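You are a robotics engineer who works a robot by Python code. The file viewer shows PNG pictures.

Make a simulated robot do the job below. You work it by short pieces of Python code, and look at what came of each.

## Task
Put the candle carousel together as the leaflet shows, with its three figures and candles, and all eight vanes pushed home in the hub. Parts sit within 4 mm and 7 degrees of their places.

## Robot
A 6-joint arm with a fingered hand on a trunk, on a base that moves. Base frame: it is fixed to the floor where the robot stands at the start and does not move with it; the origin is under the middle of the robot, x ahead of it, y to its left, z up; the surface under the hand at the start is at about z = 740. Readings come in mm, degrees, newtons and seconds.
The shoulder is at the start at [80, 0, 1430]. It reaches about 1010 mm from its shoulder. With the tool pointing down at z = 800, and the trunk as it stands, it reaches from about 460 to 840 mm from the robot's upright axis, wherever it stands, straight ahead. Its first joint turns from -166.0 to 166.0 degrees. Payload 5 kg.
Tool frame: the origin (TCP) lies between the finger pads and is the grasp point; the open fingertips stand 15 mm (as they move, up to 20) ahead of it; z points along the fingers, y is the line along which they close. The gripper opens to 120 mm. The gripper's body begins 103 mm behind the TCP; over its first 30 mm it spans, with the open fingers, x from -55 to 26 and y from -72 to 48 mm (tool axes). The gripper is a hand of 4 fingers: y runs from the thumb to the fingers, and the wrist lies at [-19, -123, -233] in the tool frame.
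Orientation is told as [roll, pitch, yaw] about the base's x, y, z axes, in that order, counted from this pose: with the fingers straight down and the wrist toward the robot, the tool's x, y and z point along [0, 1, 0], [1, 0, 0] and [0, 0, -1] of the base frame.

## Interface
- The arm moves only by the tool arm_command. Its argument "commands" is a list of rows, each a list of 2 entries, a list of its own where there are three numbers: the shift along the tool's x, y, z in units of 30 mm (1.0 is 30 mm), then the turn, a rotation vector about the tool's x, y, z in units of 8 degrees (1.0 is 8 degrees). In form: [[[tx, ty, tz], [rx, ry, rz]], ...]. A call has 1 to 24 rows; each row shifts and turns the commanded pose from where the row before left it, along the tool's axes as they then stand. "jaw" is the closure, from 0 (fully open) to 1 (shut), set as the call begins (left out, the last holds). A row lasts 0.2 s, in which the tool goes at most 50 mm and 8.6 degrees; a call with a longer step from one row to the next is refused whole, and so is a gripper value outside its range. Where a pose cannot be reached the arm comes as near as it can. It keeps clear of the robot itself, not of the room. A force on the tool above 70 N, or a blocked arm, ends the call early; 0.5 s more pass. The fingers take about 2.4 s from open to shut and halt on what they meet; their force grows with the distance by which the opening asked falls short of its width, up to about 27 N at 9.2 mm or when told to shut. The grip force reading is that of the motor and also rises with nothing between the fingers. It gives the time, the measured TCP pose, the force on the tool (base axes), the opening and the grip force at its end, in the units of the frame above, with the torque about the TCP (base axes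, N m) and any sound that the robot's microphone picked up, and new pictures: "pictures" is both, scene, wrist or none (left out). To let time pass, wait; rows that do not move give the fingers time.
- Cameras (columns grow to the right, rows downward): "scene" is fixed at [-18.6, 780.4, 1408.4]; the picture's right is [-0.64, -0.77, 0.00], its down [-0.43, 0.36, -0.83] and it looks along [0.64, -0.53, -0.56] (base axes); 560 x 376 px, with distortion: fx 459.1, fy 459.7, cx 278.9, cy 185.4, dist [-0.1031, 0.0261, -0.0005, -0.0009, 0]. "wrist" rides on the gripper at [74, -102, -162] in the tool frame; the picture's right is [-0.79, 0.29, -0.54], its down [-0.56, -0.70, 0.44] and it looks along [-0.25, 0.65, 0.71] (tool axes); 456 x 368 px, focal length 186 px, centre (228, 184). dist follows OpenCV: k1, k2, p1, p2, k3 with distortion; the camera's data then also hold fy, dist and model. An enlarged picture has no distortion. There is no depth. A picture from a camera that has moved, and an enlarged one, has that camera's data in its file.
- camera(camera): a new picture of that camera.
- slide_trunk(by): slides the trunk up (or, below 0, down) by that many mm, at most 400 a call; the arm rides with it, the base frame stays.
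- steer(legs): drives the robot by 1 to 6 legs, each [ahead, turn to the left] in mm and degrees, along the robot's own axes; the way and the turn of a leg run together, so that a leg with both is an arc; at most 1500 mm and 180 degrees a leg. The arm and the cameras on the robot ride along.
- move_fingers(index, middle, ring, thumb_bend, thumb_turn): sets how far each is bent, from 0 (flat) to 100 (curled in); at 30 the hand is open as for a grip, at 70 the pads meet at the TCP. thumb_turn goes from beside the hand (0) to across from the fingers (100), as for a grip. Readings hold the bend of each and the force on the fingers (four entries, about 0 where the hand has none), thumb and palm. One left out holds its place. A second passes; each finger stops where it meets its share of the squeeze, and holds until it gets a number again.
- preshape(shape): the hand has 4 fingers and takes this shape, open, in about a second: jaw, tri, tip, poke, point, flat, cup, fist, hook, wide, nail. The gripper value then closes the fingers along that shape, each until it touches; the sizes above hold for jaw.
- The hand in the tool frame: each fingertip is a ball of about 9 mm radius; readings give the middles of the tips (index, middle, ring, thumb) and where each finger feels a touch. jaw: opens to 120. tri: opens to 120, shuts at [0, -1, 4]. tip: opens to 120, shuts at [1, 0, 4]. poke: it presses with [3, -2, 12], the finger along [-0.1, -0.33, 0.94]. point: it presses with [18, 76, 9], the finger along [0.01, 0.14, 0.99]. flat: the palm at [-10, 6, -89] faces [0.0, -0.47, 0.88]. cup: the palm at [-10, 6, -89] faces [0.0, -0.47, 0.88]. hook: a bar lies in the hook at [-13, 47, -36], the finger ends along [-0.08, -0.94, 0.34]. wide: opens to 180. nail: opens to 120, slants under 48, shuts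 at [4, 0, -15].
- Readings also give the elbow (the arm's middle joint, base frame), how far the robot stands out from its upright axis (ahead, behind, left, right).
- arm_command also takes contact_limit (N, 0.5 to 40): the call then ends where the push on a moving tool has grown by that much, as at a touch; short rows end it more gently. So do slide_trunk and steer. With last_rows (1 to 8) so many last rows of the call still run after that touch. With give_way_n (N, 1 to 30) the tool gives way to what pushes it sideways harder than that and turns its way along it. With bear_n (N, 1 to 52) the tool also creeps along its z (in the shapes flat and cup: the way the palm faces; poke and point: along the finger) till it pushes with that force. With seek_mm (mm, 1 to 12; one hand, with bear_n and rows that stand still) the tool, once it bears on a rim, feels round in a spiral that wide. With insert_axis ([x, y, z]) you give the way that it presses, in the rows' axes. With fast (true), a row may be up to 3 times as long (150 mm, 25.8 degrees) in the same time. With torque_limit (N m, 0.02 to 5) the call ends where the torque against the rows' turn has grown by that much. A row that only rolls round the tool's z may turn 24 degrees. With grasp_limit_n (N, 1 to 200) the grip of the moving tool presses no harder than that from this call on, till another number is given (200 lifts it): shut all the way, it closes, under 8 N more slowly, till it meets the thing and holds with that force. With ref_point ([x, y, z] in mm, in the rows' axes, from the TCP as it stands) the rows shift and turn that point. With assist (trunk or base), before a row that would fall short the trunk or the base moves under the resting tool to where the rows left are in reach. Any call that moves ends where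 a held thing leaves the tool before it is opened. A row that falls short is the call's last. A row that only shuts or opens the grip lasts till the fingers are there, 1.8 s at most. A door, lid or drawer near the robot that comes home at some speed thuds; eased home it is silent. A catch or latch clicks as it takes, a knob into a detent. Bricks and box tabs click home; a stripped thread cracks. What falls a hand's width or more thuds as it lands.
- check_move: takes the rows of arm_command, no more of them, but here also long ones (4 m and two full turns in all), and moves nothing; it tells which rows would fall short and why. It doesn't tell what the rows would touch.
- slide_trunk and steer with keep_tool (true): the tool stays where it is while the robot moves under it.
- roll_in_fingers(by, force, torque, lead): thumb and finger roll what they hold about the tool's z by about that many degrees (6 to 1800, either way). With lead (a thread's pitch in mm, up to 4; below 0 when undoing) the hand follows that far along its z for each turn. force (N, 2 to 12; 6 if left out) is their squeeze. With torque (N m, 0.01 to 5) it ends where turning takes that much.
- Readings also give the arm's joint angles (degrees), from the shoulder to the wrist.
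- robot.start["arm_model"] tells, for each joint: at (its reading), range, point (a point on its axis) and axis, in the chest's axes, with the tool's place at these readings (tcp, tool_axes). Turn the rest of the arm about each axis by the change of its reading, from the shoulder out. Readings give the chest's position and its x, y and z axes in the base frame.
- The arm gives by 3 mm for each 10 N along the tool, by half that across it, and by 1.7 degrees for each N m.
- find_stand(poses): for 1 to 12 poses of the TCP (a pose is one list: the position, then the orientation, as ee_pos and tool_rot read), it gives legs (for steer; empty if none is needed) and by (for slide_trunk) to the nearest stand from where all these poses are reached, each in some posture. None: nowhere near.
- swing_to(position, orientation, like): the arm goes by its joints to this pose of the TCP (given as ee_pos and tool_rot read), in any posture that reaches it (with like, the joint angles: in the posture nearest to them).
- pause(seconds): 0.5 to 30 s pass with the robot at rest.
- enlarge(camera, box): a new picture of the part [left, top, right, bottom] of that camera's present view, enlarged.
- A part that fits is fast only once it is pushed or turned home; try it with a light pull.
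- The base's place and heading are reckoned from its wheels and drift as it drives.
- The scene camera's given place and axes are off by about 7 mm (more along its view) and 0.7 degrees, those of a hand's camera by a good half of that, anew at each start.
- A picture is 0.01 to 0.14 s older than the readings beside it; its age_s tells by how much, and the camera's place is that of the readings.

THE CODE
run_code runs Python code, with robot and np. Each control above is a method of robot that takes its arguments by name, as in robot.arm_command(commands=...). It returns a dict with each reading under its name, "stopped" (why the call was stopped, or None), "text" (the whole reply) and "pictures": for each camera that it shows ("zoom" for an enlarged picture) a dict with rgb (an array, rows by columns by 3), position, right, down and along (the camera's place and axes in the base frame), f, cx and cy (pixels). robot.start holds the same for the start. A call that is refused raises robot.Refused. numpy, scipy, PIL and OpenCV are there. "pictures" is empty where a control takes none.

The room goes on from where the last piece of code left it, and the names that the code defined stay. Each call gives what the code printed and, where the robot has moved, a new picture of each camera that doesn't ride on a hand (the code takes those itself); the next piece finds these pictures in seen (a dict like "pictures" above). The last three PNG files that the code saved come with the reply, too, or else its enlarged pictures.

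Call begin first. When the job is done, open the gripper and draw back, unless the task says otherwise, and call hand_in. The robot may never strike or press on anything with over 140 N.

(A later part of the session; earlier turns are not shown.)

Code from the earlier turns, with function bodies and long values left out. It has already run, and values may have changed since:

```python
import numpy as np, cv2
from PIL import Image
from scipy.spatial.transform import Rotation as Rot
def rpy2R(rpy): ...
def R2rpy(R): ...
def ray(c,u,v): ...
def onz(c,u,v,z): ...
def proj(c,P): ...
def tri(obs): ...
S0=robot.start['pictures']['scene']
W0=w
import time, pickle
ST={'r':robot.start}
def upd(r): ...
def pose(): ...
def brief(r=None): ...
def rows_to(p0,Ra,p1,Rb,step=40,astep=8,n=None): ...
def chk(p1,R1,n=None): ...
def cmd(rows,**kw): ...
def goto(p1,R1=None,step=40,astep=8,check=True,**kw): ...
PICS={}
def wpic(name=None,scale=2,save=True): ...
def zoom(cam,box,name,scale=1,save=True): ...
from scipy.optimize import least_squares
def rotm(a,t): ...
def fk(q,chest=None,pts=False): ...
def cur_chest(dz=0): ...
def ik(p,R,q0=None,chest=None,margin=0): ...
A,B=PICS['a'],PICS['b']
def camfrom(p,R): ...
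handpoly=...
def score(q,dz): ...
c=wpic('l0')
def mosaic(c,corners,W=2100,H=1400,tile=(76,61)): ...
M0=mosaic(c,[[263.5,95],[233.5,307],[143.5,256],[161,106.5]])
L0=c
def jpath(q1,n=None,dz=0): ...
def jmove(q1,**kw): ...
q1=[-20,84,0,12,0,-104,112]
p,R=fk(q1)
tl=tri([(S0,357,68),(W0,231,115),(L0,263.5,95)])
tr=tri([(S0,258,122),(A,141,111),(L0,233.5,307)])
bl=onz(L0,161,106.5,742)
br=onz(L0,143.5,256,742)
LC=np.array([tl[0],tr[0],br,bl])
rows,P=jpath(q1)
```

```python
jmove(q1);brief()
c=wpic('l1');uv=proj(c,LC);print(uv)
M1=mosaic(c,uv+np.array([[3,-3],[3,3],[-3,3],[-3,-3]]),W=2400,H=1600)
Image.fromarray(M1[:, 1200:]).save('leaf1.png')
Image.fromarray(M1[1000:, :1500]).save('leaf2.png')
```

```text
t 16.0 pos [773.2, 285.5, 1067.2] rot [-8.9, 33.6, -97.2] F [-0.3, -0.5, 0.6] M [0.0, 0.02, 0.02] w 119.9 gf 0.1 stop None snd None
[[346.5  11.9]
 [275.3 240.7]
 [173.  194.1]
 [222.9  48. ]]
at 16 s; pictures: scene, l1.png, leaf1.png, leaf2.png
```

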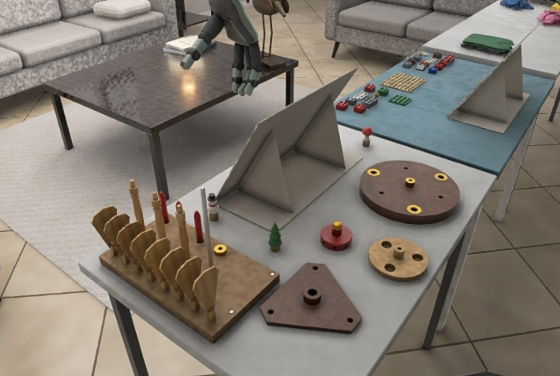

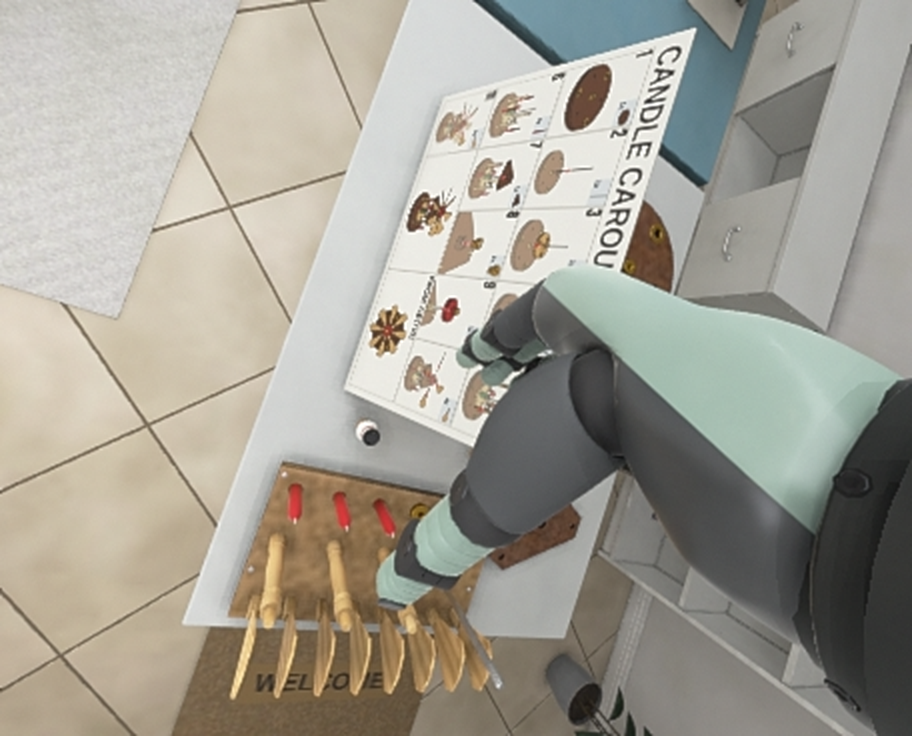

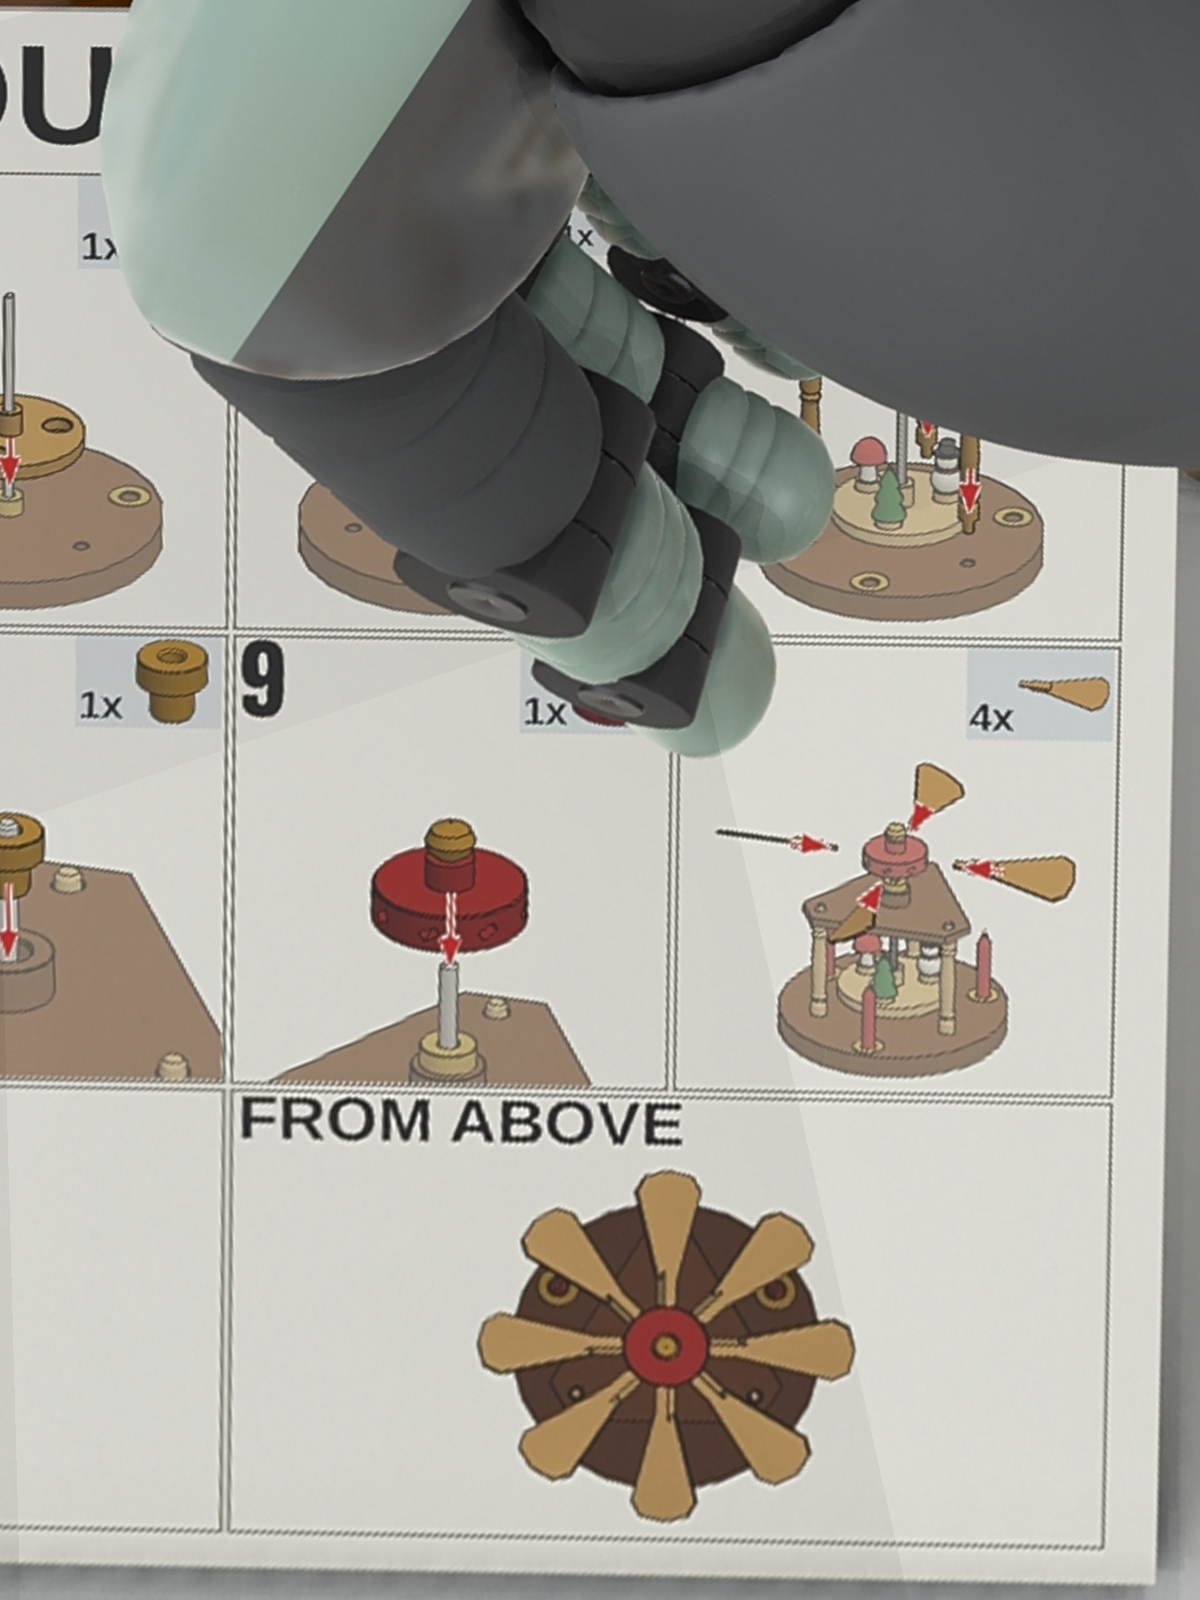

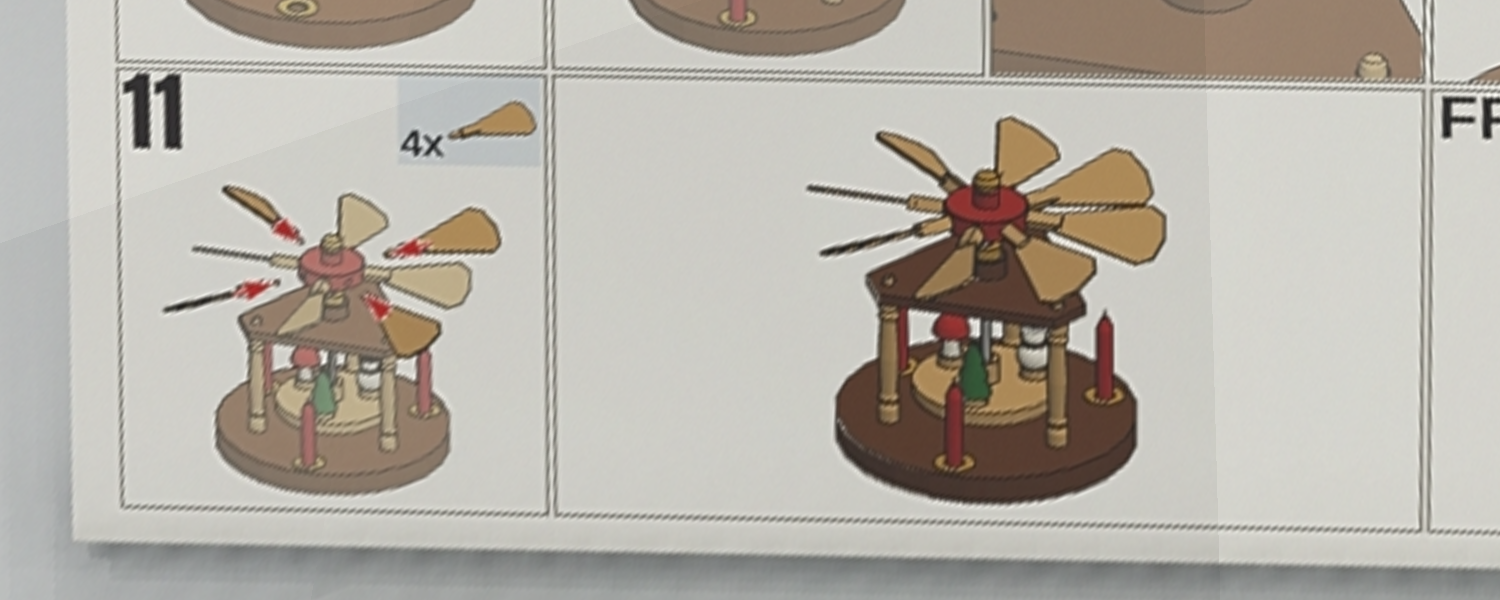

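```python
L1=c
qc=np.array(ST['r']['joint angles'])
G=np.array([LC[0]+(LC[1]-LC[0])*a+(LC[3]-LC[0])*b for a in(.6,.8,1) for b in (0,.2,.4)])
out=[]
for j1 in (-26,-20,-14):
  for j4 in (-20,-10,0,10,20):
    for j5 in (-112,-104):
      for j6 in range(50,171,15):
        q=qc.copy();q[0]=j1;q[4]=j4;q[5]=j5;q[6]=j6
        p,R=fk(q);uv=proj(camfrom(p,R),G)
        m=min(min(-cv2.pointPolygonTest(handpoly,(float(u),float(v)),True),u,456-u,v,368-v) for u,v in uv)
        H=np.array([p+R@np.array(h) for h in [[0,80,15],[0,-80,15],[-45,80,15]]])
        out.append((m,q,p,H[:,2].min(),H[:,0].min()))
out.sort(key=lambda a:-a[0])
for o in out[:12]:print(o)
```

```text
(25.369046799396514, array([ -14. ,   82.7,    0. ,   12.5,  -20. , -112. ,   50. ]), array([ 732.9,  123.6, 1082.9]), np.float64(1033.7135449795414), np.float64(684.5757835704902))
(11.993828678466265, array([ -14. ,   82.7,    0. ,   12.5,  -20. , -112. ,   65. ]), array([ 744.1,  126.4, 1079.2]), np.float64(1035.812310375723), np.float64(709.1081733118766))
(np.float64(8.874154040250517), array([ -26. ,   82.7,    0. ,   12.5,   10. , -104. ,  170. ]), array([ 743. ,  362.3, 1067.2]), np.float64(1015.141554926364), np.float64(660.914342235978))
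(7.596896755902634, array([ -26. ,   82.7,    0. ,   12.5,   10. , -112. ,  170. ]), array([ 710.3,  345.3, 1069.1]), np.float64(1026.0737990212153), np.float64(623.4766285105793))
(7.2157770744512995, array([ -20. ,   82.7,    0. ,   12.5,   20. , -104. ,  170. ]), array([ 760.9,  332.7, 1077.1]), np.float64(1025.438036358239), np.float64(677.3872916093762))
(7.003307681593785, array([ -14. ,   82.7,    0. ,   12.5,   20. , -112. ,  155. ]), array([ 755. ,  260.4, 1082.5]), np.float64(1033.6457527247892), np.float64(667.116146166712))
(6.051403486378058, array([ -20. ,   82.7,    0. ,   12.5,   10. , -112. ,  155. ]), array([ 740. ,  289.1, 1070.8]), np.float64(1024.2059865568547), np.float64(653.8564943859357))
(5.808459787413844, array([ -26. ,   82.7,    0. ,   12.5,    0. , -112. ,  140. ]), array([ 719.6,  326.5, 1067.3]), np.float64(1021.9419641114118), np.float64(643.2890394724662))
(4.765268999732285, array([ -20. ,   82.7,    0. ,   12.5,  -20. , -112. ,   50. ]), array([ 716.5,  191.3, 1082.9]), np.float64(1033.6382589272368), np.float64(662.1386739187561))
(4.520752052229919, array([ -14. ,   82.7,    0. ,   12.5,  -10. , -112. ,   50. ]), array([ 723.1,  164.3, 1079.8]), np.float64(1020.3808542862218), np.float64(675.1678155673607))
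(3.619135105906072, array([ -20. ,   82.7,    0. ,   12.5,   20. , -112. ,  170. ]), array([ 727. ,  318.5, 1078.8]), np.float64(1035.69305316643), np.float64(638.9092430978762))
(3.4161019245956212, array([ -20. ,   82.7,    0. ,   12.5,   10. , -112. ,  140. ]), array([ 734.4,  299.5, 1073.3]), np.float64(1022.4693614770738), np.float64(652.744458931481))
at 16 s; pictures: none, as the robot has not moved
```

```python
upd(robot.slide_trunk(by=40))
q=out[0][1].copy();q[5]=-110;q[6]=40
rows,P=jpath(q);print(min((p+R@np.array(h))[2] for p,R in P for h in [[0,80,15],[0,-80,15],[-45,80,15]]))
jmove(q);brief()
c=wpic('l2');uv=proj(c,LC);print(uv);L2=c
M2=mosaic(c,uv,W=2400,H=1600)
Image.fromarray(M2[:800, 900:]).save('leaf1.png')
```

```text
1048.1184893394043
t 20.2 pos [735.1, 120.4, 1125.4] rot [-28.4, 31.2, -46.4] F [0.5, -0.9, 0.5] M [-0.02, -0.01, 0.02] w 119.9 gf 0.0 stop None snd None
[[281.9 185.4]
 [ 52.4 266.7]
 [ 46.7 132.6]
 [220.7 122.8]]
at 20 s; pictures: scene, l2.png, leaf1.png
```

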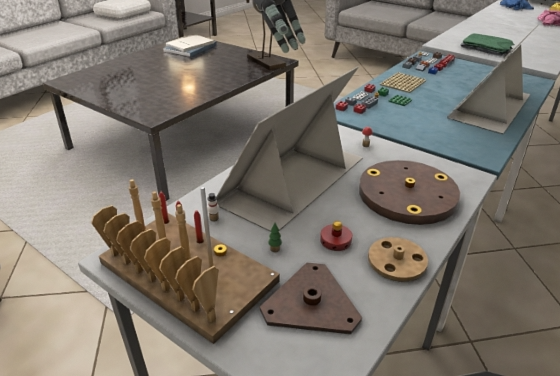

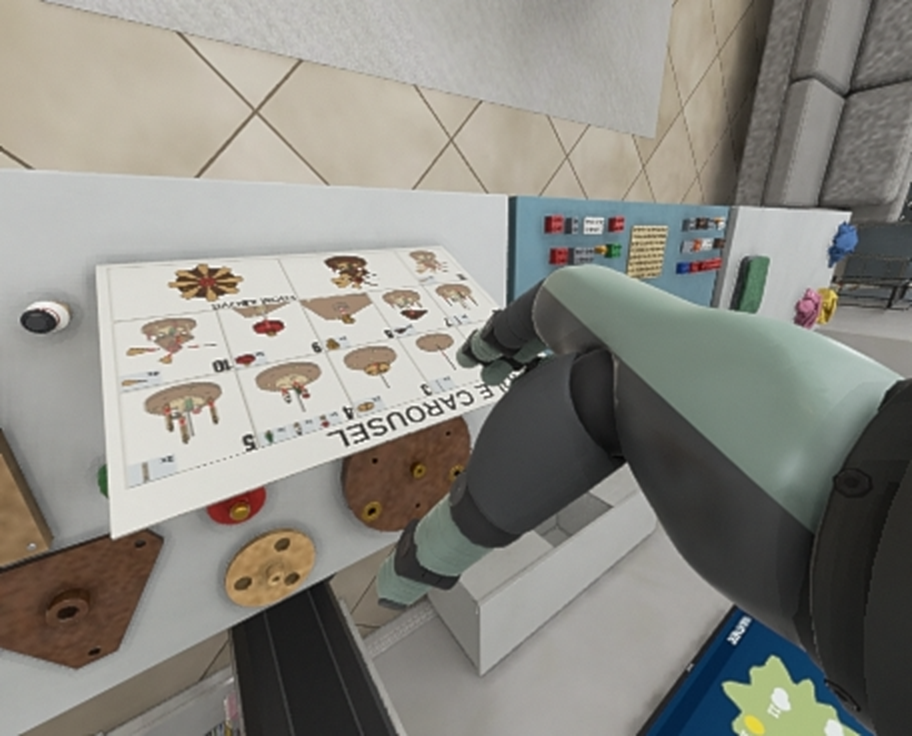

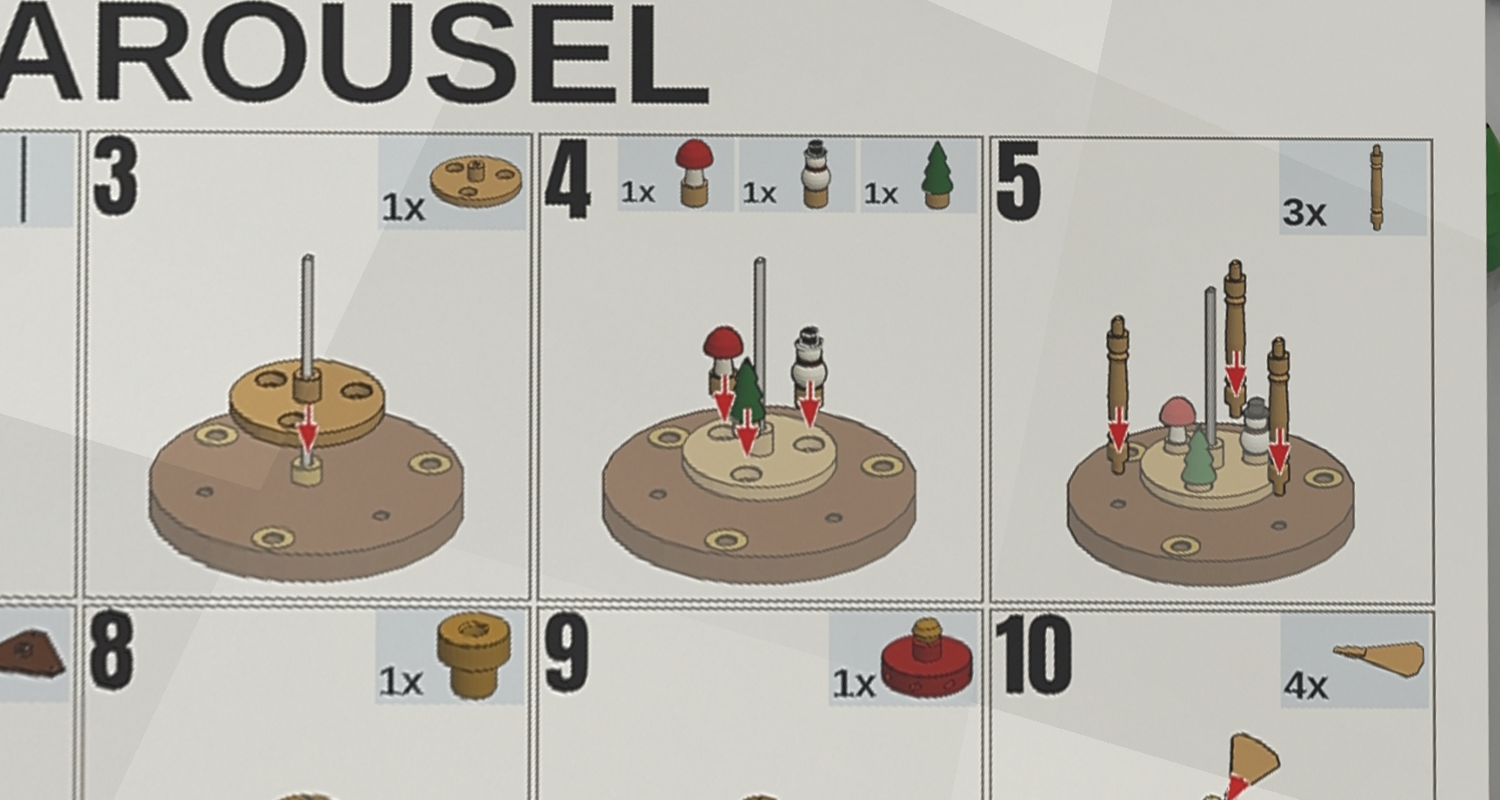

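```python
Image.fromarray(M0).save('leafM0.jpg');Image.fromarray(M1).save('leafM1.jpg');Image.fromarray(M2).save('leafM2.jpg')
upd(robot.slide_trunk(by=60))
q,e=ik(np.array([580,50,1110.]),[0,-5,0],q0=[-5,30,0,100,0,-100,0]);print(q,e)
rows,P=jpath(q);print(min((p+R@np.array(h))[2] for p,R in P for h in [[0,80,15],[0,-80,15],[-45,80,15]]))
jmove(q);brief();print(ST['r']['text'])
```

```text
[  -4.9   15.1    0.   132.6   -3.4 -105.8    2.7] 2.3872141274935686e-13
1051.5169878359866
t 25.2 pos [577.6, 49.8, 1112.5] rot [-0.3, -5.0, -0.2] F [-0.1, 0.6, 0.4] M [0.01, -0.02, -0.01] w 119.9 gf 0.0 stop None snd None
clock: 25.2
ee_pos: [577.6, 49.8, 1112.5]
tool_rot: [-0.3, -5.0, -0.2]
force: [-0.1, 0.6, 0.4]
moment: [0.01, -0.02, -0.01]
gripper_width: 119.9
finger_force: 0.0
shape: jaw
bend: [30.0, 30.0, 30.0, 30.0, 97.0]
finger forces: [0.0, 0.0, 0.1, 0.0, 0.0, 0.0]
fingertips: [[8.1, 67.8, 3.6], [-14.2, 68.9, 5.3], [-35.7, 68.4, -0.1], [-0.3, -70.3, 1.6]]
joint angles: [-5.2, 15.3, 0.0, 133.0, -4.1, -106.4, 2.7]
elbow: [223.7, 12.9, 1066.3]
joints allow a turn about the tool's z of: [40.0, -50.0]
trunk travel left (down, up): [-729.0, 111.0]
robot x, y, heading: [0.3, -0.1, 0.1]
stands out: [665.0, 296.0, 338.0, 338.0]
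chest position: [1.1, 0.1, 1447.7]
chest axes: [[1.0, 0.0, -0.0004], [0.0, 1.0, -0.0001], [0.0004, 0.0001, 1.0]]
at 25 s; pictures: scene
```

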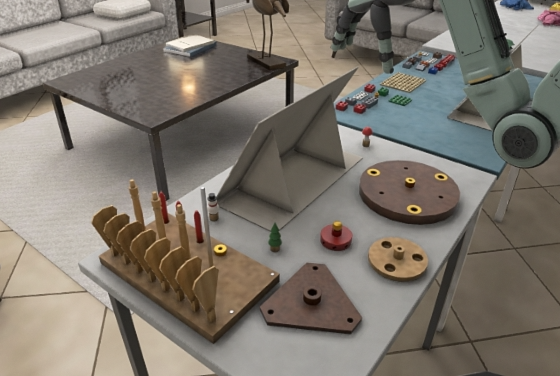

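```python
def hires(box,name=None,s=6,cam='wrist',show=None):
    W,H=(456,368) if cam=='wrist' else (560,376)
    tw,th=W/s,H/s
    x0,y0,x1,y1=[float(b) for b in box]
    x0=max(0,x0);y0=max(0,y0);x1=min(W,x1);y1=min(H,y1)
    out=None
    xs=np.arange(x0,max(x1-3,x0+1),tw-3);ys=np.arange(y0,max(y1-3,y0+1),th-3)
    for x in xs:
        for y in ys:
            xx=min(x,W-tw);yy=min(y,H-th)
            z=robot.enlarge(camera=cam,box=[float(xx),float(yy),float(xx+tw),float(yy+th)])['pictures']['zoom']
            if out is None:
                c={k:v for k,v in z.items() if k!='rgb'}
                sx=int(round((x0-xx)*s));sy=int(round((y0-yy)*s))
                c['cx']=z['cx']-sx;c['cy']=z['cy']-sy
                out=np.zeros((int((y1-y0)*s),int((x1-x0)*s),3),np.uint8)
            k=c['f']/z['f']
            A=np.array([[k,0,c['cx']-k*z['cx']+(k-1)*.5],[0,k,c['cy']-k*z['cy']+(k-1)*.5]])
            wv=cv2.warpAffine(z['rgb'],A,out.shape[1::-1],flags=cv2.INTER_LINEAR,borderMode=cv2.BORDER_REPLICATE)
            m=np.full(z['rgb'].shape[:2],255,np.uint8)
            m=cv2.warpAffine(m,A,out.shape[1::-1],flags=cv2.INTER_NEAREST)>0
            m&=(out.max(2)==0)
            out[m]=wv[m]
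    c['rgb']=out;c['cx']-=.5;c['cy']-=.5;c['pose']=pose();c['cam']=cam
    if name:
        PICS[name]=c
        if show: save(out,name,show)
    return c
def save(im,name,scale=1):
    im=Image.fromarray(im)
    if scale!=1: im=im.resize((int(im.width*scale),int(im.height*scale)),Image.LANCZOS)
    im.save(name+'.png')
goto([570,-60,1020],[0,0,0]);goto([560,-110,900],[0,0,0]);brief()
t0=time.time();c=hires([0,120,260,368],'c1',s=4,show=1);print(time.time()-t0,c['f'],c['cx'],c['cy'],c['rgb'].shape)
print(ST['r']['joint angles'],ST['r']['elbow'])
```

```text
t 28.6 pos [559.3, -109.1, 901.2] rot [0.0, -0.1, 0.1] F [0.0, 0.3, -0.3] M [0.0, -0.02, 0.0] w 119.9 gf 0.0 stop None snd None
4.038349151611328 744.4 911.5 255.5 (992, 1040, 3)
[19.9, 1.6, 0.0, 110.8, 12.3, -77.2, -18.9] [124.3, -16.4, 1040.9]
at 29 s; pictures: scene, c1.png
```

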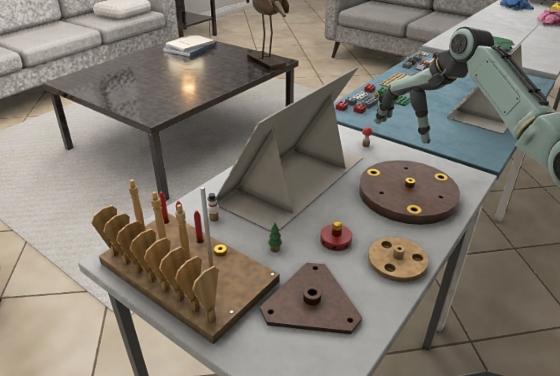

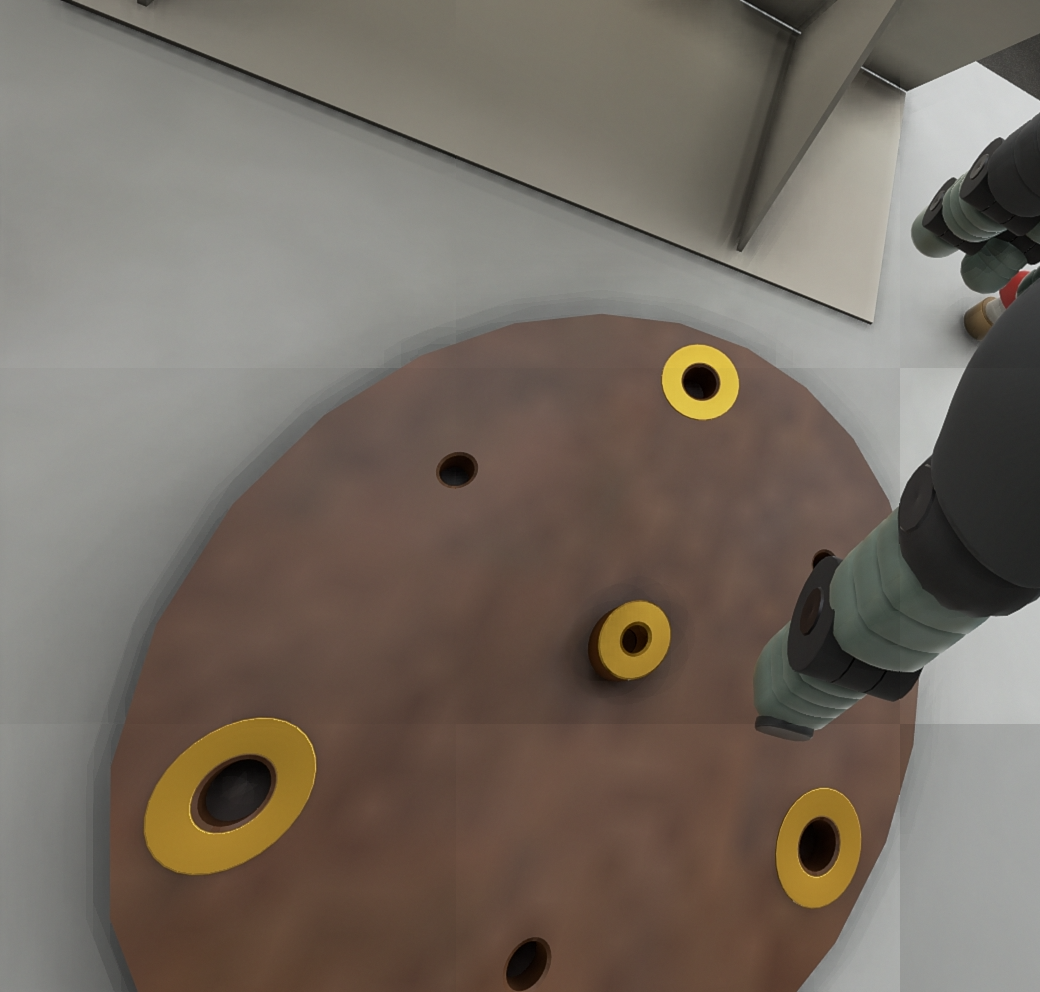

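```python
c1=c
RING0={'ctr':(onz(c1,635,638,782),11),'r1':(onz(c1,700,382,767),16),'r2':(onz(c1,233,793,767),16),'r3':(onz(c1,819,846,767),16)}
print(RING0)
def wcam():
    p,R=pose();return camfrom(p,R)
def snap(P,name=None,cam='wrist',show=None):
    "6x picture centred on the world point P"
    if cam=='wrist':
        u,v=proj(wcam(),P);W,H=456,368
    else:
        u,v=proj(S0,P);W,H=560,376
    if not(4<u<W-4 and 4<v<H-4): return None
    tw,th=W/6,H/6
    x=min(max(u-tw/2,0),W-tw);y=min(max(v-th/2,0),H-th)
    c=robot.enlarge(camera=cam,box=[float(x),float(y),float(x+tw),float(y+th)])['pictures']['zoom']
    c['cx']-=.5;c['cy']-=.5;c['pose']=pose();c['cam']=cam;c['q']=ST['r']['joint angles']
    if name:
        PICS[name]=c
        if show: save(c['rgb'],name,show)
    return c
CAL=[]
def calshot():
    d={}
    for k,(P,r) in RING0.items():
        u,v=proj(wcam(),P)
        if 15<u<441 and 15<v<353 and cv2.pointPolygonTest(handpoly,(float(u),float(v)),True)<-10:
            d[k]=snap(P)
    CAL.append(d);print(pose()[0],ST['r']['tool_rot'],list(d))
calshot()
for p,rp in [([520,-170,900],[0,0,0]),([500,-170,880],[0,0,-40]),([500,-200,950],[0,0,-60]),([480,-130,950],[0,15,-10]),([520,-60,900],[0,0,30]),([540,-40,870],[0,0,60]),([500,-130,860],[-15,10,10]),([540,-150,1000],[10,10,10]),([480,-120,880],[0,25,0])]:
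    try: goto(p,rp)
    except RuntimeError as e: print(str(e)[:200]);continue
    calshot()
```

```text
{'ctr': (array([503.6, -95.2, 782. ]), 11), 'r1': (array([599.6, -73. , 767. ]), 16), 'r2': (array([435.4, -22.5, 767. ]), 16), 'r3': (array([ 474.1, -190.6,  767. ]), 16)}
[ 559.3 -109.1  901.2] [0.0, -0.1, 0.1] ['ctr', 'r1', 'r2', 'r3']
[ 522.6 -167.9  900.6] [0.1, -0.2, 0.1] ['ctr', 'r1', 'r2', 'r3']
[ 496.7 -172.2  881.9] [-0.2, -0.1, -39.8] ['ctr', 'r1', 'r2', 'r3']
[ 502.4 -199.5  948.3] [-0.3, 0.0, -60.2] ['ctr', 'r1', 'r3']
[ 476.8 -128.7  949.8] [0.2, 14.7, -9.9] ['ctr', 'r1', 'r2']
[520.4 -62.3 901.8] [0.1, 0.2, 30.1] ['ctr', 'r2', 'r3']
[541.2 -38.5 867.3] [-0.1, 0.1, 60.0] ['ctr', 'r2']
[ 499.2 -129.1  862.1] [-14.7, 9.8, 10.0] ['ctr', 'r1', 'r2']
[ 541.  -150.9  999.4] [10.0, 10.2, 9.8] ['ctr', 'r1', 'r2']
[ 480.2 -120.2  877.5] [-0.1, 24.9, 0.0] ['ctr', 'r1', 'r2']
at 42 s; pictures: scene, 135_zoom.png, 136_zoom.png, 137_zoom.png
```

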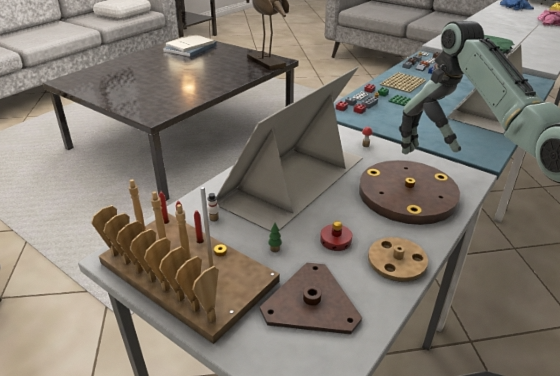

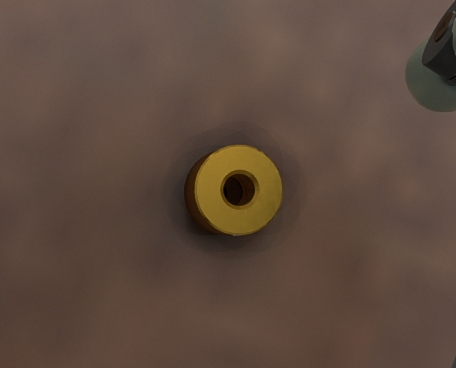

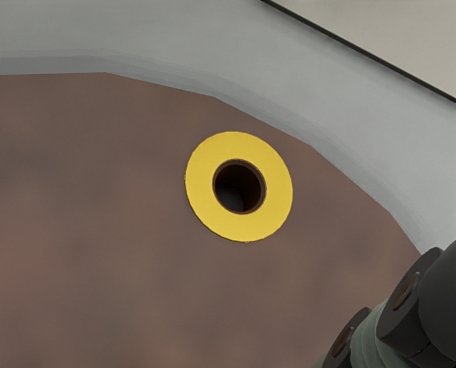

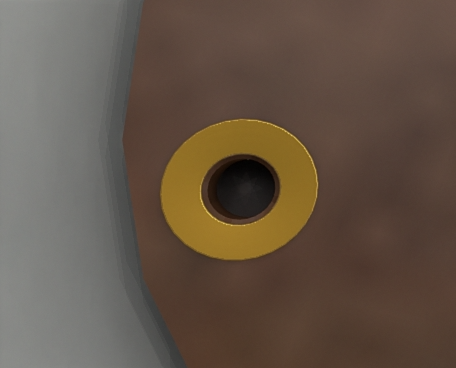

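```python
from scipy import ndimage as ndi
def yellow_edge(c):
    im=c['rgb'].astype(float);Y=(im[...,1]-im[...,2])
    Ys=ndi.gaussian_filter(Y,0.8)
    th=np.percentile(Ys,98.5)*0.55+0.45*np.median(Ys)
    m=(Ys>th).astype(np.uint8)
    cs,_=cv2.findContours(m,cv2.RETR_EXTERNAL,cv2.CHAIN_APPROX_NONE)
    cs=max(cs,key=cv2.contourArea)[:,0,:].astype(float)
    return cs[::4]
OBS=[]
for i,d in enumerate(CAL):
    for k,c in d.items():
        e=yellow_edge(c);el=cv2.fitEllipse(e.astype(np.float32))
        ct=np.array(el[0]);a=np.radians(el[2]);Rm=np.array([[np.cos(a),np.sin(a)],[-np.sin(a),np.cos(a)]])
        rr=np.linalg.norm(((e-ct)@Rm.T)/(np.array(el[1])/2),axis=1)
        dev=rr.std()*np.mean(el[1])/2
        if dev<0.7: OBS.append((i,k,c,e))
        else: print('rej',i,k,round(dev,2))
keys=list(RING0)
def corr(c,x):
    "camera c with the mount correction x (shift in camera axes, rotvec in deg in camera axes)"
    M=np.array([c['right'],c['down'],c['along']]).T
    d=dict(c);d['position']=c['position']+M@x[:3];M=M@Rot.from_rotvec(np.radians(x[3:6])).as_matrix()
    d['right'],d['down'],d['along']=M.T
    if len(x)>6:
        d['f']=c['f']*(1+x[6]/100)
    return d
def backz(c,e,z):
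    D=((e[:,0]-c['cx'])/c['f'])[:,None]*c['right']+((e[:,1]-c['cy'])/c['f'])[:,None]*c['down']+c['along']
    return c['position']+D*((z-c['position'][2])/D[:,2])[:,None]
def resid(x,per=False):
    out=[]
    for i,k,c,e in OBS:
        j=keys.index(k);P=x[7+4*j:11+4*j]
        Q=backz(corr(c,x[:7]),e,P[2]);dd=Q[:,:2]-P[:2]
        r=(np.linalg.norm(dd,axis=1)-P[3])
        if per:
            n=dd/np.linalg.norm(dd,axis=1)[:,None];s=np.linalg.lstsq(np.c_[n,np.ones(len(n))],r,rcond=None)[0];print(i,k,np.round(s,2).tolist())
        out.append(r/np.sqrt(len(r)))
    return np.concatenate(out+[x[6:7]*FW])
FW=100
x0=np.r_[np.zeros(7),np.concatenate([np.r_[RING0[k][0],RING0[k][1]] for k in keys])]
s=least_squares(resid,x0);print(np.round(s.x[:7],2).tolist());print(np.round(s.x[7:].reshape(-1,4),2).tolist());resid(s.x,True);
FW=0.01;s2=least_squares(resid,x0);print(np.round(s2.x[:7],2).tolist(),s.cost,s2.cost)
print(repr(c['right'].tolist()),c['position'].tolist())
```

```text
rej 1 r3 5.76
rej 2 r2 2.66
rej 2 r3 13.67
[1.48, -1.04, -5.43, 0.06, 0.04, -0.37, -0.0]
[[503.17, -97.23, 781.16, 11.6], [602.06, -74.02, 766.07, 16.69], [433.33, -23.26, 765.88, 16.77], [473.32, -193.96, 768.26, 16.73]]
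0 ctr [-0.87, 0.39, 0.0]
0 r1 [-1.12, 0.28, -0.08]
0 r2 [-0.67, 0.25, 0.02]
0 r3 [-0.4, 0.46, -0.05]
1 ctr [-0.26, -0.35, -0.08]
1 r1 [-0.24, -0.41, -0.02]
1 r2 [-0.26, -0.15, -0.0]
2 ctr [1.16, 0.1, -0.08]
2 r1 [1.17, 0.15, -0.0]
3 ctr [-0.63, -0.1, 0.09]
3 r1 [-0.34, 0.12, 0.08]
3 r3 [-0.11, -0.82, 0.08]
4 ctr [0.3, 1.16, -0.04]
4 r1 [0.06, 1.29, -0.11]
4 r2 [0.24, 1.03, -0.04]
5 ctr [0.49, 0.52, -0.05]
5 r2 [0.65, 0.62, -0.07]
5 r3 [0.58, 0.37, -0.06]
6 ctr [-0.29, -0.12, -0.13]
6 r2 [0.02, -0.14, -0.07]
7 ctr [0.18, -0.25, 0.06]
7 r1 [0.39, -0.19, -0.01]
7 r2 [0.17, -0.1, 0.02]
8 ctr [0.1, -0.71, -0.07]
8 r1 [0.32, -0.63, -0.0]
8 r2 [0.06, -0.6, -0.01]
9 ctr [-0.17, -0.63, 0.04]
9 r1 [-0.3, -0.57, -0.04]
9 r2 [-0.19, -0.87, 0.02]
[1.26, -0.87, -4.67, 0.09, 0.1, -0.35, -0.37] 4.413596919381605 4.38570852517235
[0.4907, -0.7873, 0.3733] [455.4, -46.2, 1066.6]
at 42 s; pictures: none, as the robot has not moved
```

```python
XC=s.x[:6].copy();RING={k:s.x[7+4*j:11+4*j] for j,k in enumerate(keys)}
def fitc(Q):
    A=np.c_[2*Q[:,0],2*Q[:,1],np.ones(len(Q))];b=(Q[:,:2]**2).sum(1);s=np.linalg.lstsq(A,b,rcond=None)[0]
    return s[:2],np.sqrt(s[2]+s[0]**2+s[1]**2)
def viserr(k='ctr'):
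    c=corr(snap(RING[k][:3]),XC);Q=backz(c,yellow_edge(c),RING[k][2]);ct,r=fitc(Q);return ct-RING[k][:2]
goto([530,-130,880],[0,0,0])
np.set_printoptions(precision=2,suppress=True,linewidth=150)
p0,Ra=pose();cum=np.zeros(3)
def rel(d,**kw):
    p,R=pose();return cmd(rows_to(p,R,p+np.array(d,float),R),**kw)
e0=viserr();print(e0)
for d in [[0,0,0],[0,0,0],[1,0,0],[1,0,0],[1,0,0],[-1,0,0],[-1,0,0],[-1,0,0],[0,1,0],[0,1,0],[0,1,0],[0,-1,0],[0,-1,0],[0,-1,0],[0,0,-10],[0,0,-10],[0,0,20],[20,0,0],[-20,0,0]]:
    rel(d);cum+=d;p,R=pose();e=viserr()
    print('cmd',cum,'read',p-p0,ST['r']['tool_rot'],'viserr',e,'true~',(p-p0)[:2]-e+e0,ST['r']['chest position'])
save(snap(RING['ctr'][:3])['rgb'],'x',.3)
```

```text
[ 0.93 -0.92]
cmd [0. 0. 0.] read [-0.2  0.   0.2] [0.2, 0.1, 0.2] viserr [ 0.89 -0.93] true~ [-0.16  0.01] [0.7, -0.1, 1447.8]
cmd [0. 0. 0.] read [0.  0.  0.1] [0.2, 0.2, 0.2] viserr [ 0.9  -0.93] true~ [0.04 0.01] [1.0, -0.2, 1447.8]
cmd [1. 0. 0.] read [-0.1  0.   0.2] [0.2, 0.2, 0.2] viserr [ 0.94 -0.92] true~ [-0.1 -0. ] [0.8, -0.1, 1447.8]
cmd [2. 0. 0.] read [ 1.  -0.7  0.6] [0.2, 0.2, 0.2] viserr [-1.11 -0.43] true~ [ 3.04 -1.19] [0.8, -0.2, 1447.8]
cmd [3. 0. 0.] read [ 2.8 -1.6 -0.5] [0.2, 0.2, 0.2] viserr [ 0.72 -0.67] true~ [ 3.01 -1.85] [0.8, -0.1, 1447.8]
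cmd [2. 0. 0.] read [1.6 0.1 0.9] [0.2, 0.1, 0.2] viserr [-0.11 -0.37] true~ [ 2.64 -0.45] [0.9, -0.2, 1447.8]
cmd [1. 0. 0.] read [1.5 0.2 0.9] [0.2, 0.2, 0.2] viserr [-0.13 -0.32] true~ [ 2.57 -0.4 ] [0.9, -0.1, 1447.8]
cmd [0. 0. 0.] read [1.5 0.2 0.8] [0.2, 0.2, 0.2] viserr [-0.11 -0.32] true~ [ 2.54 -0.4 ] [0.8, -0.1, 1447.8]
cmd [0. 1. 0.] read [ 1.3 -0.2 -0.4] [0.2, 0.2, 0.2] viserr [0.12 0.16] true~ [ 2.12 -1.28] [0.9, -0.2, 1447.8]
cmd [0. 2. 0.] read [ 1.4  1.9 -1. ] [0.2, 0.2, 0.2] viserr [ 0.78 -1.79] true~ [1.56 2.77] [0.9, -0.2, 1447.8]
cmd [0. 3. 0.] read [3.3 3.9 1.5] [0.2, 0.2, 0.2] viserr [-0.88 -1.21] true~ [5.11 4.19] [0.9, -0.2, 1447.8]
cmd [0. 2. 0.] read [ 2.3  1.3 -0.6] [0.2, 0.2, 0.2] viserr [ 0.26 -0.28] true~ [2.98 0.66] [0.8, -0.2, 1447.8]
cmd [0. 1. 0.] read [0.8 0.7 0.5] [0.2, 0.2, 0.2] viserr [0.1  0.33] true~ [ 1.63 -0.55] [0.9, -0.2, 1447.8]
cmd [0. 0. 0.] read [ 1.4 -1.1 -0.3] [0.2, 0.2, 0.2] viserr [0.64 0.79] true~ [ 1.7  -2.81] [0.9, -0.2, 1447.8]
cmd [  0.   0. -10.] read [ 0.1 -0.5 -9.9] [0.2, 0.2, 0.2] viserr [ 0.53 -0.76] true~ [ 0.5  -0.66] [0.9, -0.2, 1447.8]
cmd [  0.   0. -20.] read [  0.4  -0.1 -20.1] [0.2, 0.2, 0.2] viserr [-0.2  -0.66] true~ [ 1.53 -0.36] [0.7, -0.1, 1447.8]
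cmd [0. 0. 0.] read [ 0.1 -2.3  0. ] [0.2, 0.1, 0.2] viserr [ 0.03 -0.41] true~ [ 1.   -2.81] [0.8, -0.2, 1447.8]
cmd [20.  0.  0.] read [19.4 -1.   2.2] [-0.2, -0.1, 0.1] viserr [-0.53 -0.68] true~ [20.86 -1.24] [0.5, -0.2, 1447.8]
cmd [0. 0. 0.] read [ 1.1 -0.7 -2.7] [-0.2, -0.2, 0.1] viserr [ 0.23 -0.85] true~ [ 1.81 -0.77] [1.7, -0.4, 1448.1]
at 53 s; pictures: scene, x.png
```

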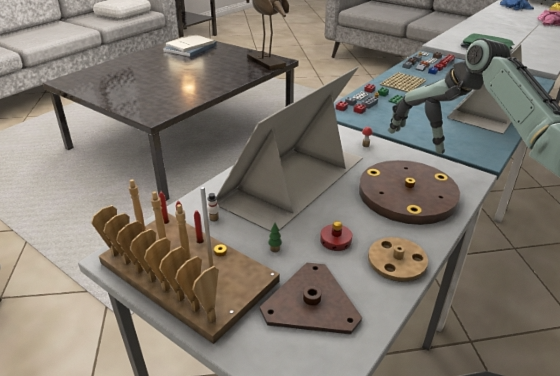

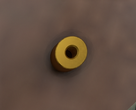

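```python
def truepos(ks=('ctr','r1','r2')):
    cs={k:corr(snap(RING[k][:3]),XC) for k in ks};es={k:yellow_edge(c) for k,c in cs.items()}
    def f(x):
        o=[]
        for k in ks:
            c=dict(cs[k]);c['position']=c['position']+x
            o.append(np.linalg.norm(backz(c,es[k],RING[k][2])[:,:2]-RING[k][:2],axis=1)-RING[k][3])
        return np.concatenate(o)
    return pose()[0]+least_squares(f,np.zeros(3)).x
t0=truepos();cum=np.zeros(3);p0=pose()[0]
for d in [[0,.4,0]]*7+[[0,-.4,0]]*7+[[0,0,-.5]]*4+[[0,0,-3]]*3:
    rel(d);cum+=d
    print('cmd',cum,'read',pose()[0]-t0,'true',truepos()-t0,ST['r']['joint angles'],ST['r']['clock'])
save(snap(RING['ctr'][:3])['rgb'],'x',.2)
```

```text
cmd [0.  0.4 0. ] read [-0.73 -1.46  2.9 ] true [-1.4  -1.96  1.67] [24.7, -1.9, 0.0, 111.1, 15.1, -75.3, -24.3] 52.9
cmd [0.  0.8 0. ] read [0.07 0.94 2.2 ] true [0.13 2.12 1.45] [24.5, -1.9, 0.0, 111.2, 14.9, -75.4, -24.1] 53.3
cmd [0.  1.2 0. ] read [-0.13 -0.76  2.6 ] true [-0.92 -0.32  2.02] [24.5, -2.0, 0.0, 111.4, 14.9, -75.4, -24.0] 53.9
cmd [0.  1.6 0. ] read [ 0.07 -0.76  2.6 ] true [-0.75 -0.27  2.17] [24.5, -2.0, 0.0, 111.4, 14.9, -75.4, -24.0] 54.2
cmd [0. 2. 0.] read [-0.53  1.04  0.5 ] true [-0.23  2.85  0.52] [24.3, -2.0, 0.0, 111.1, 14.9, -75.2, -23.9] 54.6
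cmd [0.  2.4 0. ] read [-0.43  1.04  0.6 ] true [0.02 2.79 0.57] [24.3, -2.0, 0.0, 111.1, 14.9, -75.2, -23.9] 54.9
cmd [0.  2.8 0. ] read [-0.33  1.54  1.6 ] true [0.8  3.25 1.8 ] [24.3, -2.1, 0.0, 111.4, 14.8, -75.3, -23.8] 55.3
cmd [0.  2.4 0. ] read [-0.43  1.64  1.5 ] true [0.78 3.4  1.68] [24.3, -2.1, 0.0, 111.4, 14.8, -75.3, -23.8] 55.6
cmd [0. 2. 0.] read [-1.63  1.74  2.6 ] true [-1.09  1.36  2.96] [24.5, -2.1, 0.0, 111.4, 14.9, -75.3, -24.0] 56.0
cmd [0.  1.6 0. ] read [-1.13 -0.36  2.9 ] true [-1.47  0.59  3.23] [24.7, -2.0, 0.0, 111.3, 15.1, -75.4, -24.2] 56.4
cmd [0.  1.2 0. ] read [-0.53 -0.66  1.5 ] true [-1.1  -1.23  0.49] [24.6, -1.8, 0.0, 111.1, 15.0, -75.3, -24.1] 56.9
cmd [0.  0.8 0. ] read [-2.03 -1.16  2.1 ] true [-1.32 -0.3   2.44] [24.7, -1.9, 0.0, 111.1, 15.1, -75.4, -24.2] 57.5
cmd [0.  0.4 0. ] read [-2.13 -1.16  2.1 ] true [-1.42 -0.25  2.47] [24.7, -1.9, 0.0, 111.1, 15.1, -75.4, -24.2] 57.8
cmd [0. 0. 0.] read [-2.13 -1.16  2.  ] true [-1.37 -0.28  2.37] [24.7, -1.9, 0.0, 111.1, 15.1, -75.4, -24.2] 58.1
cmd [ 0.   0.  -0.5] read [ 0.47 -0.46  0.4 ] true [ 0.   -0.31  0.99] [24.5, -1.8, 0.0, 111.1, 15.0, -75.3, -24.1] 58.7
cmd [ 0.  0. -1.] read [ 0.57 -0.46  0.4 ] true [ 0.12 -0.32  1.01] [24.6, -1.8, 0.0, 111.1, 15.0, -75.3, -24.1] 59.0
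cmd [ 0.   0.  -1.5] read [ 0.17 -0.56  0.2 ] true [-0.62 -0.76  1.03] [24.5, -2.0, 0.0, 111.1, 15.0, -75.1, -24.1] 59.5
cmd [ 0.  0. -2.] read [ 0.17 -0.56  0.2 ] true [-0.62 -0.82  1.  ] [24.5, -2.0, 0.0, 111.1, 15.0, -75.1, -24.1] 59.8
cmd [ 0.  0. -5.] read [ 0.17 -0.06 -2.3 ] true [-0.81 -0.03 -1.72] [24.5, -2.0, 0.0, 110.6, 15.0, -74.6, -24.2] 60.5
cmd [ 0.  0. -8.] read [ 0.07 -0.36 -5.2 ] true [ 0.04 -0.17 -5.38] [24.5, -2.1, 0.0, 110.3, 15.0, -74.3, -24.3] 61.0
cmd [  0.   0. -11.] read [ 2.17 -1.66 -7.2 ] true [ 1.71 -1.11 -6.55] [24.6, -2.1, 0.0, 109.7, 15.1, -73.7, -24.5] 61.5
at 62 s; pictures: scene, x.png
```

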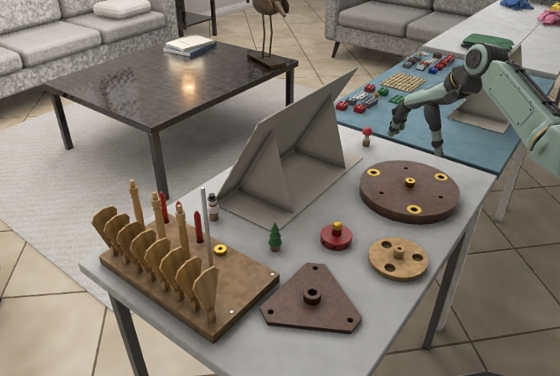

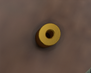

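```python
t0=truepos();cum=0
for d in [5,5,-3,-3,-4,10,-10]:
    upd(robot.slide_trunk(by=d));cum+=d
    print('trunk',cum,'read',pose()[0]-t0,'true',truepos()-t0,ST['r']['joint angles'],ST['r']['clock'],ST['r']['chest position'])
for d in [-5,5]:
    upd(robot.slide_trunk(by=d,contact_limit=3));cum+=d
    print('trunk cl',cum,'read',pose()[0]-t0,'true',truepos()-t0,ST['r']['clock'])
for d in [-4,-4,-4,12]:
    rel([0,0,d],contact_limit=3);cum+=d
    print('arm cl',cum,'read',pose()[0]-t0,'true',truepos()-t0,ST['r']['clock'])
save(snap(RING['ctr'][:3])['rgb'],'x',.2)
```

```text
trunk 5 read [-2.13  1.54  3.24] true [-2.85  2.14  2.86] [24.5, -2.2, 0.0, 109.3, 15.1, -73.2, -24.6] 62.2 [0.0, -1.0, 1453.7]
trunk 10 read [-1.83  1.64  7.14] true [-2.24  2.57  6.39] [24.5, -2.2, 0.0, 109.3, 15.1, -73.2, -24.6] 62.9 [-0.5, -0.6, 1459.7]
trunk 7 read [-0.73  1.64  4.14] true [-0.91  1.27  3.77] [24.5, -2.3, 0.0, 108.9, 15.2, -72.8, -24.8] 63.5 [-0.4, -0.7, 1459.5]
trunk 4 read [-1.13  0.94  3.14] true [-2.23  0.85  2.47] [24.5, -2.3, 0.0, 109.0, 15.2, -72.8, -24.7] 64.2 [0.1, 1.2, 1454.9]
trunk 0 read [-1.63  1.24 -0.76] true [-1.4   2.18  0.69] [24.5, -2.3, 0.0, 109.0, 15.2, -72.8, -24.7] 64.8 [-0.8, -0.6, 1452.1]
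trunk 10 read [-0.83  1.84  8.34] true [-2.21  3.27  8.4 ] [24.5, -2.2, 0.0, 109.4, 15.1, -73.3, -24.6] 65.5 [-0.1, 0.0, 1459.1]
trunk 0 read [-0.43 -0.26 -2.06] true [-0.7   0.98 -2.25] [24.5, -2.2, 0.0, 108.9, 15.2, -72.8, -24.8] 66.3 [-0.1, -0.1, 1451.0]
trunk cl -5 read [-1.93  1.34 -5.56] true [-2.66  1.69 -5.71] 67.0
trunk cl 0 read [-1.73  1.64 -1.66] true [-1.21  1.43 -1.19] 67.8
arm cl -4 read [-1.53  1.34 -5.56] true [-1.41  1.53 -5.5 ] 68.4
arm cl -8 read [-2.73  1.34 -9.26] true [-1.71  1.9  -8.65] 68.9
arm cl -12 read [ -1.63   1.84 -12.56] true [ -1.49   1.99 -11.13] 69.5
arm cl 0 read [-1.33  2.44 -2.86] true [-0.69  2.97 -2.63] 70.4
at 70 s; pictures: scene, x.png
```

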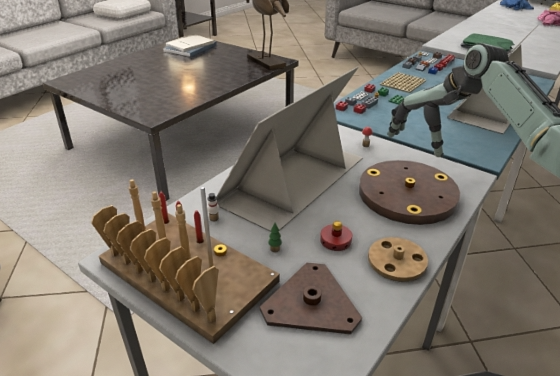

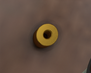

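```python
t0=truepos();cum=np.zeros(3);E=[]
for d in [[0,.5,0]]*4+[[1,0,0]]*3+[[0,0,-3]]*4+[[-3,-2,0],[0,0,12],[10,0,0],[-10,0,0],[0,0,0]]:
    rel(d,contact_limit=5);cum+=d;e=truepos()-t0-cum;E.append(e)
    print('cmd',cum,'readerr',pose()[0]-t0-cum,'trueerr',e,ST['r']['clock'])
print(np.std(E,0))
save(snap(RING['ctr'][:3])['rgb'],'x',.2)
```

```text
cmd [0.  0.5 0. ] readerr [-0.44 -0.52 -0.04] trueerr [-0.   -0.08  0.69] 70.9
cmd [0. 1. 0.] readerr [-0.54 -1.02 -0.04] trueerr [-0.12 -0.56  0.57] 71.3
cmd [0.  1.5 0. ] readerr [-1.94 -2.32  1.66] trueerr [-3.04 -2.31  1.8 ] 72.0
cmd [0. 2. 0.] readerr [-1.74 -2.92  1.66] trueerr [-2.76 -2.92  1.77] 72.3
cmd [1. 2. 0.] readerr [-0.44 -1.92  1.06] trueerr [-0.79 -1.66  1.53] 72.8
cmd [2. 2. 0.] readerr [-1.24 -1.72  0.36] trueerr [-2.13 -0.5  -0.55] 73.5
cmd [3. 2. 0.] readerr [-0.74 -1.42  1.96] trueerr [-0.99 -1.34  2.35] 74.1
cmd [ 3.  2. -3.] readerr [-0.34 -3.42  1.16] trueerr [-0.98 -3.99  1.39] 74.7
cmd [ 3.  2. -6.] readerr [-1.74 -1.82  0.76] trueerr [-2.26 -2.69  1.23] 75.4
cmd [ 3.  2. -9.] readerr [-1.44 -1.72  0.36] trueerr [-2.08 -1.93  0.06] 76.1
cmd [  3.   2. -12.] readerr [-1.24 -1.22 -0.34] trueerr [-1.82 -1.09  0.01] 76.7
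cmd [  0.   0. -12.] readerr [-1.44 -1.32  1.66] trueerr [-1.46 -0.12  1.75] 77.4
cmd [0. 0. 0.] readerr [-3.24 -0.62  0.96] trueerr [-2.22 -0.86  1.06] 78.3
cmd [10.  0.  0.] readerr [-0.64 -0.62  1.46] trueerr [-0.61  0.09  1.79] 79.1
cmd [0. 0. 0.] readerr [-0.64 -0.12  1.66] trueerr [-1.24  1.88  0.82] 79.9
cmd [0. 0. 0.] readerr [-0.24 -0.32  1.66] trueerr [-0.72  1.69  0.92] 80.2
[0.88 1.53 0.76]
at 80 s; pictures: scene, x.png
```

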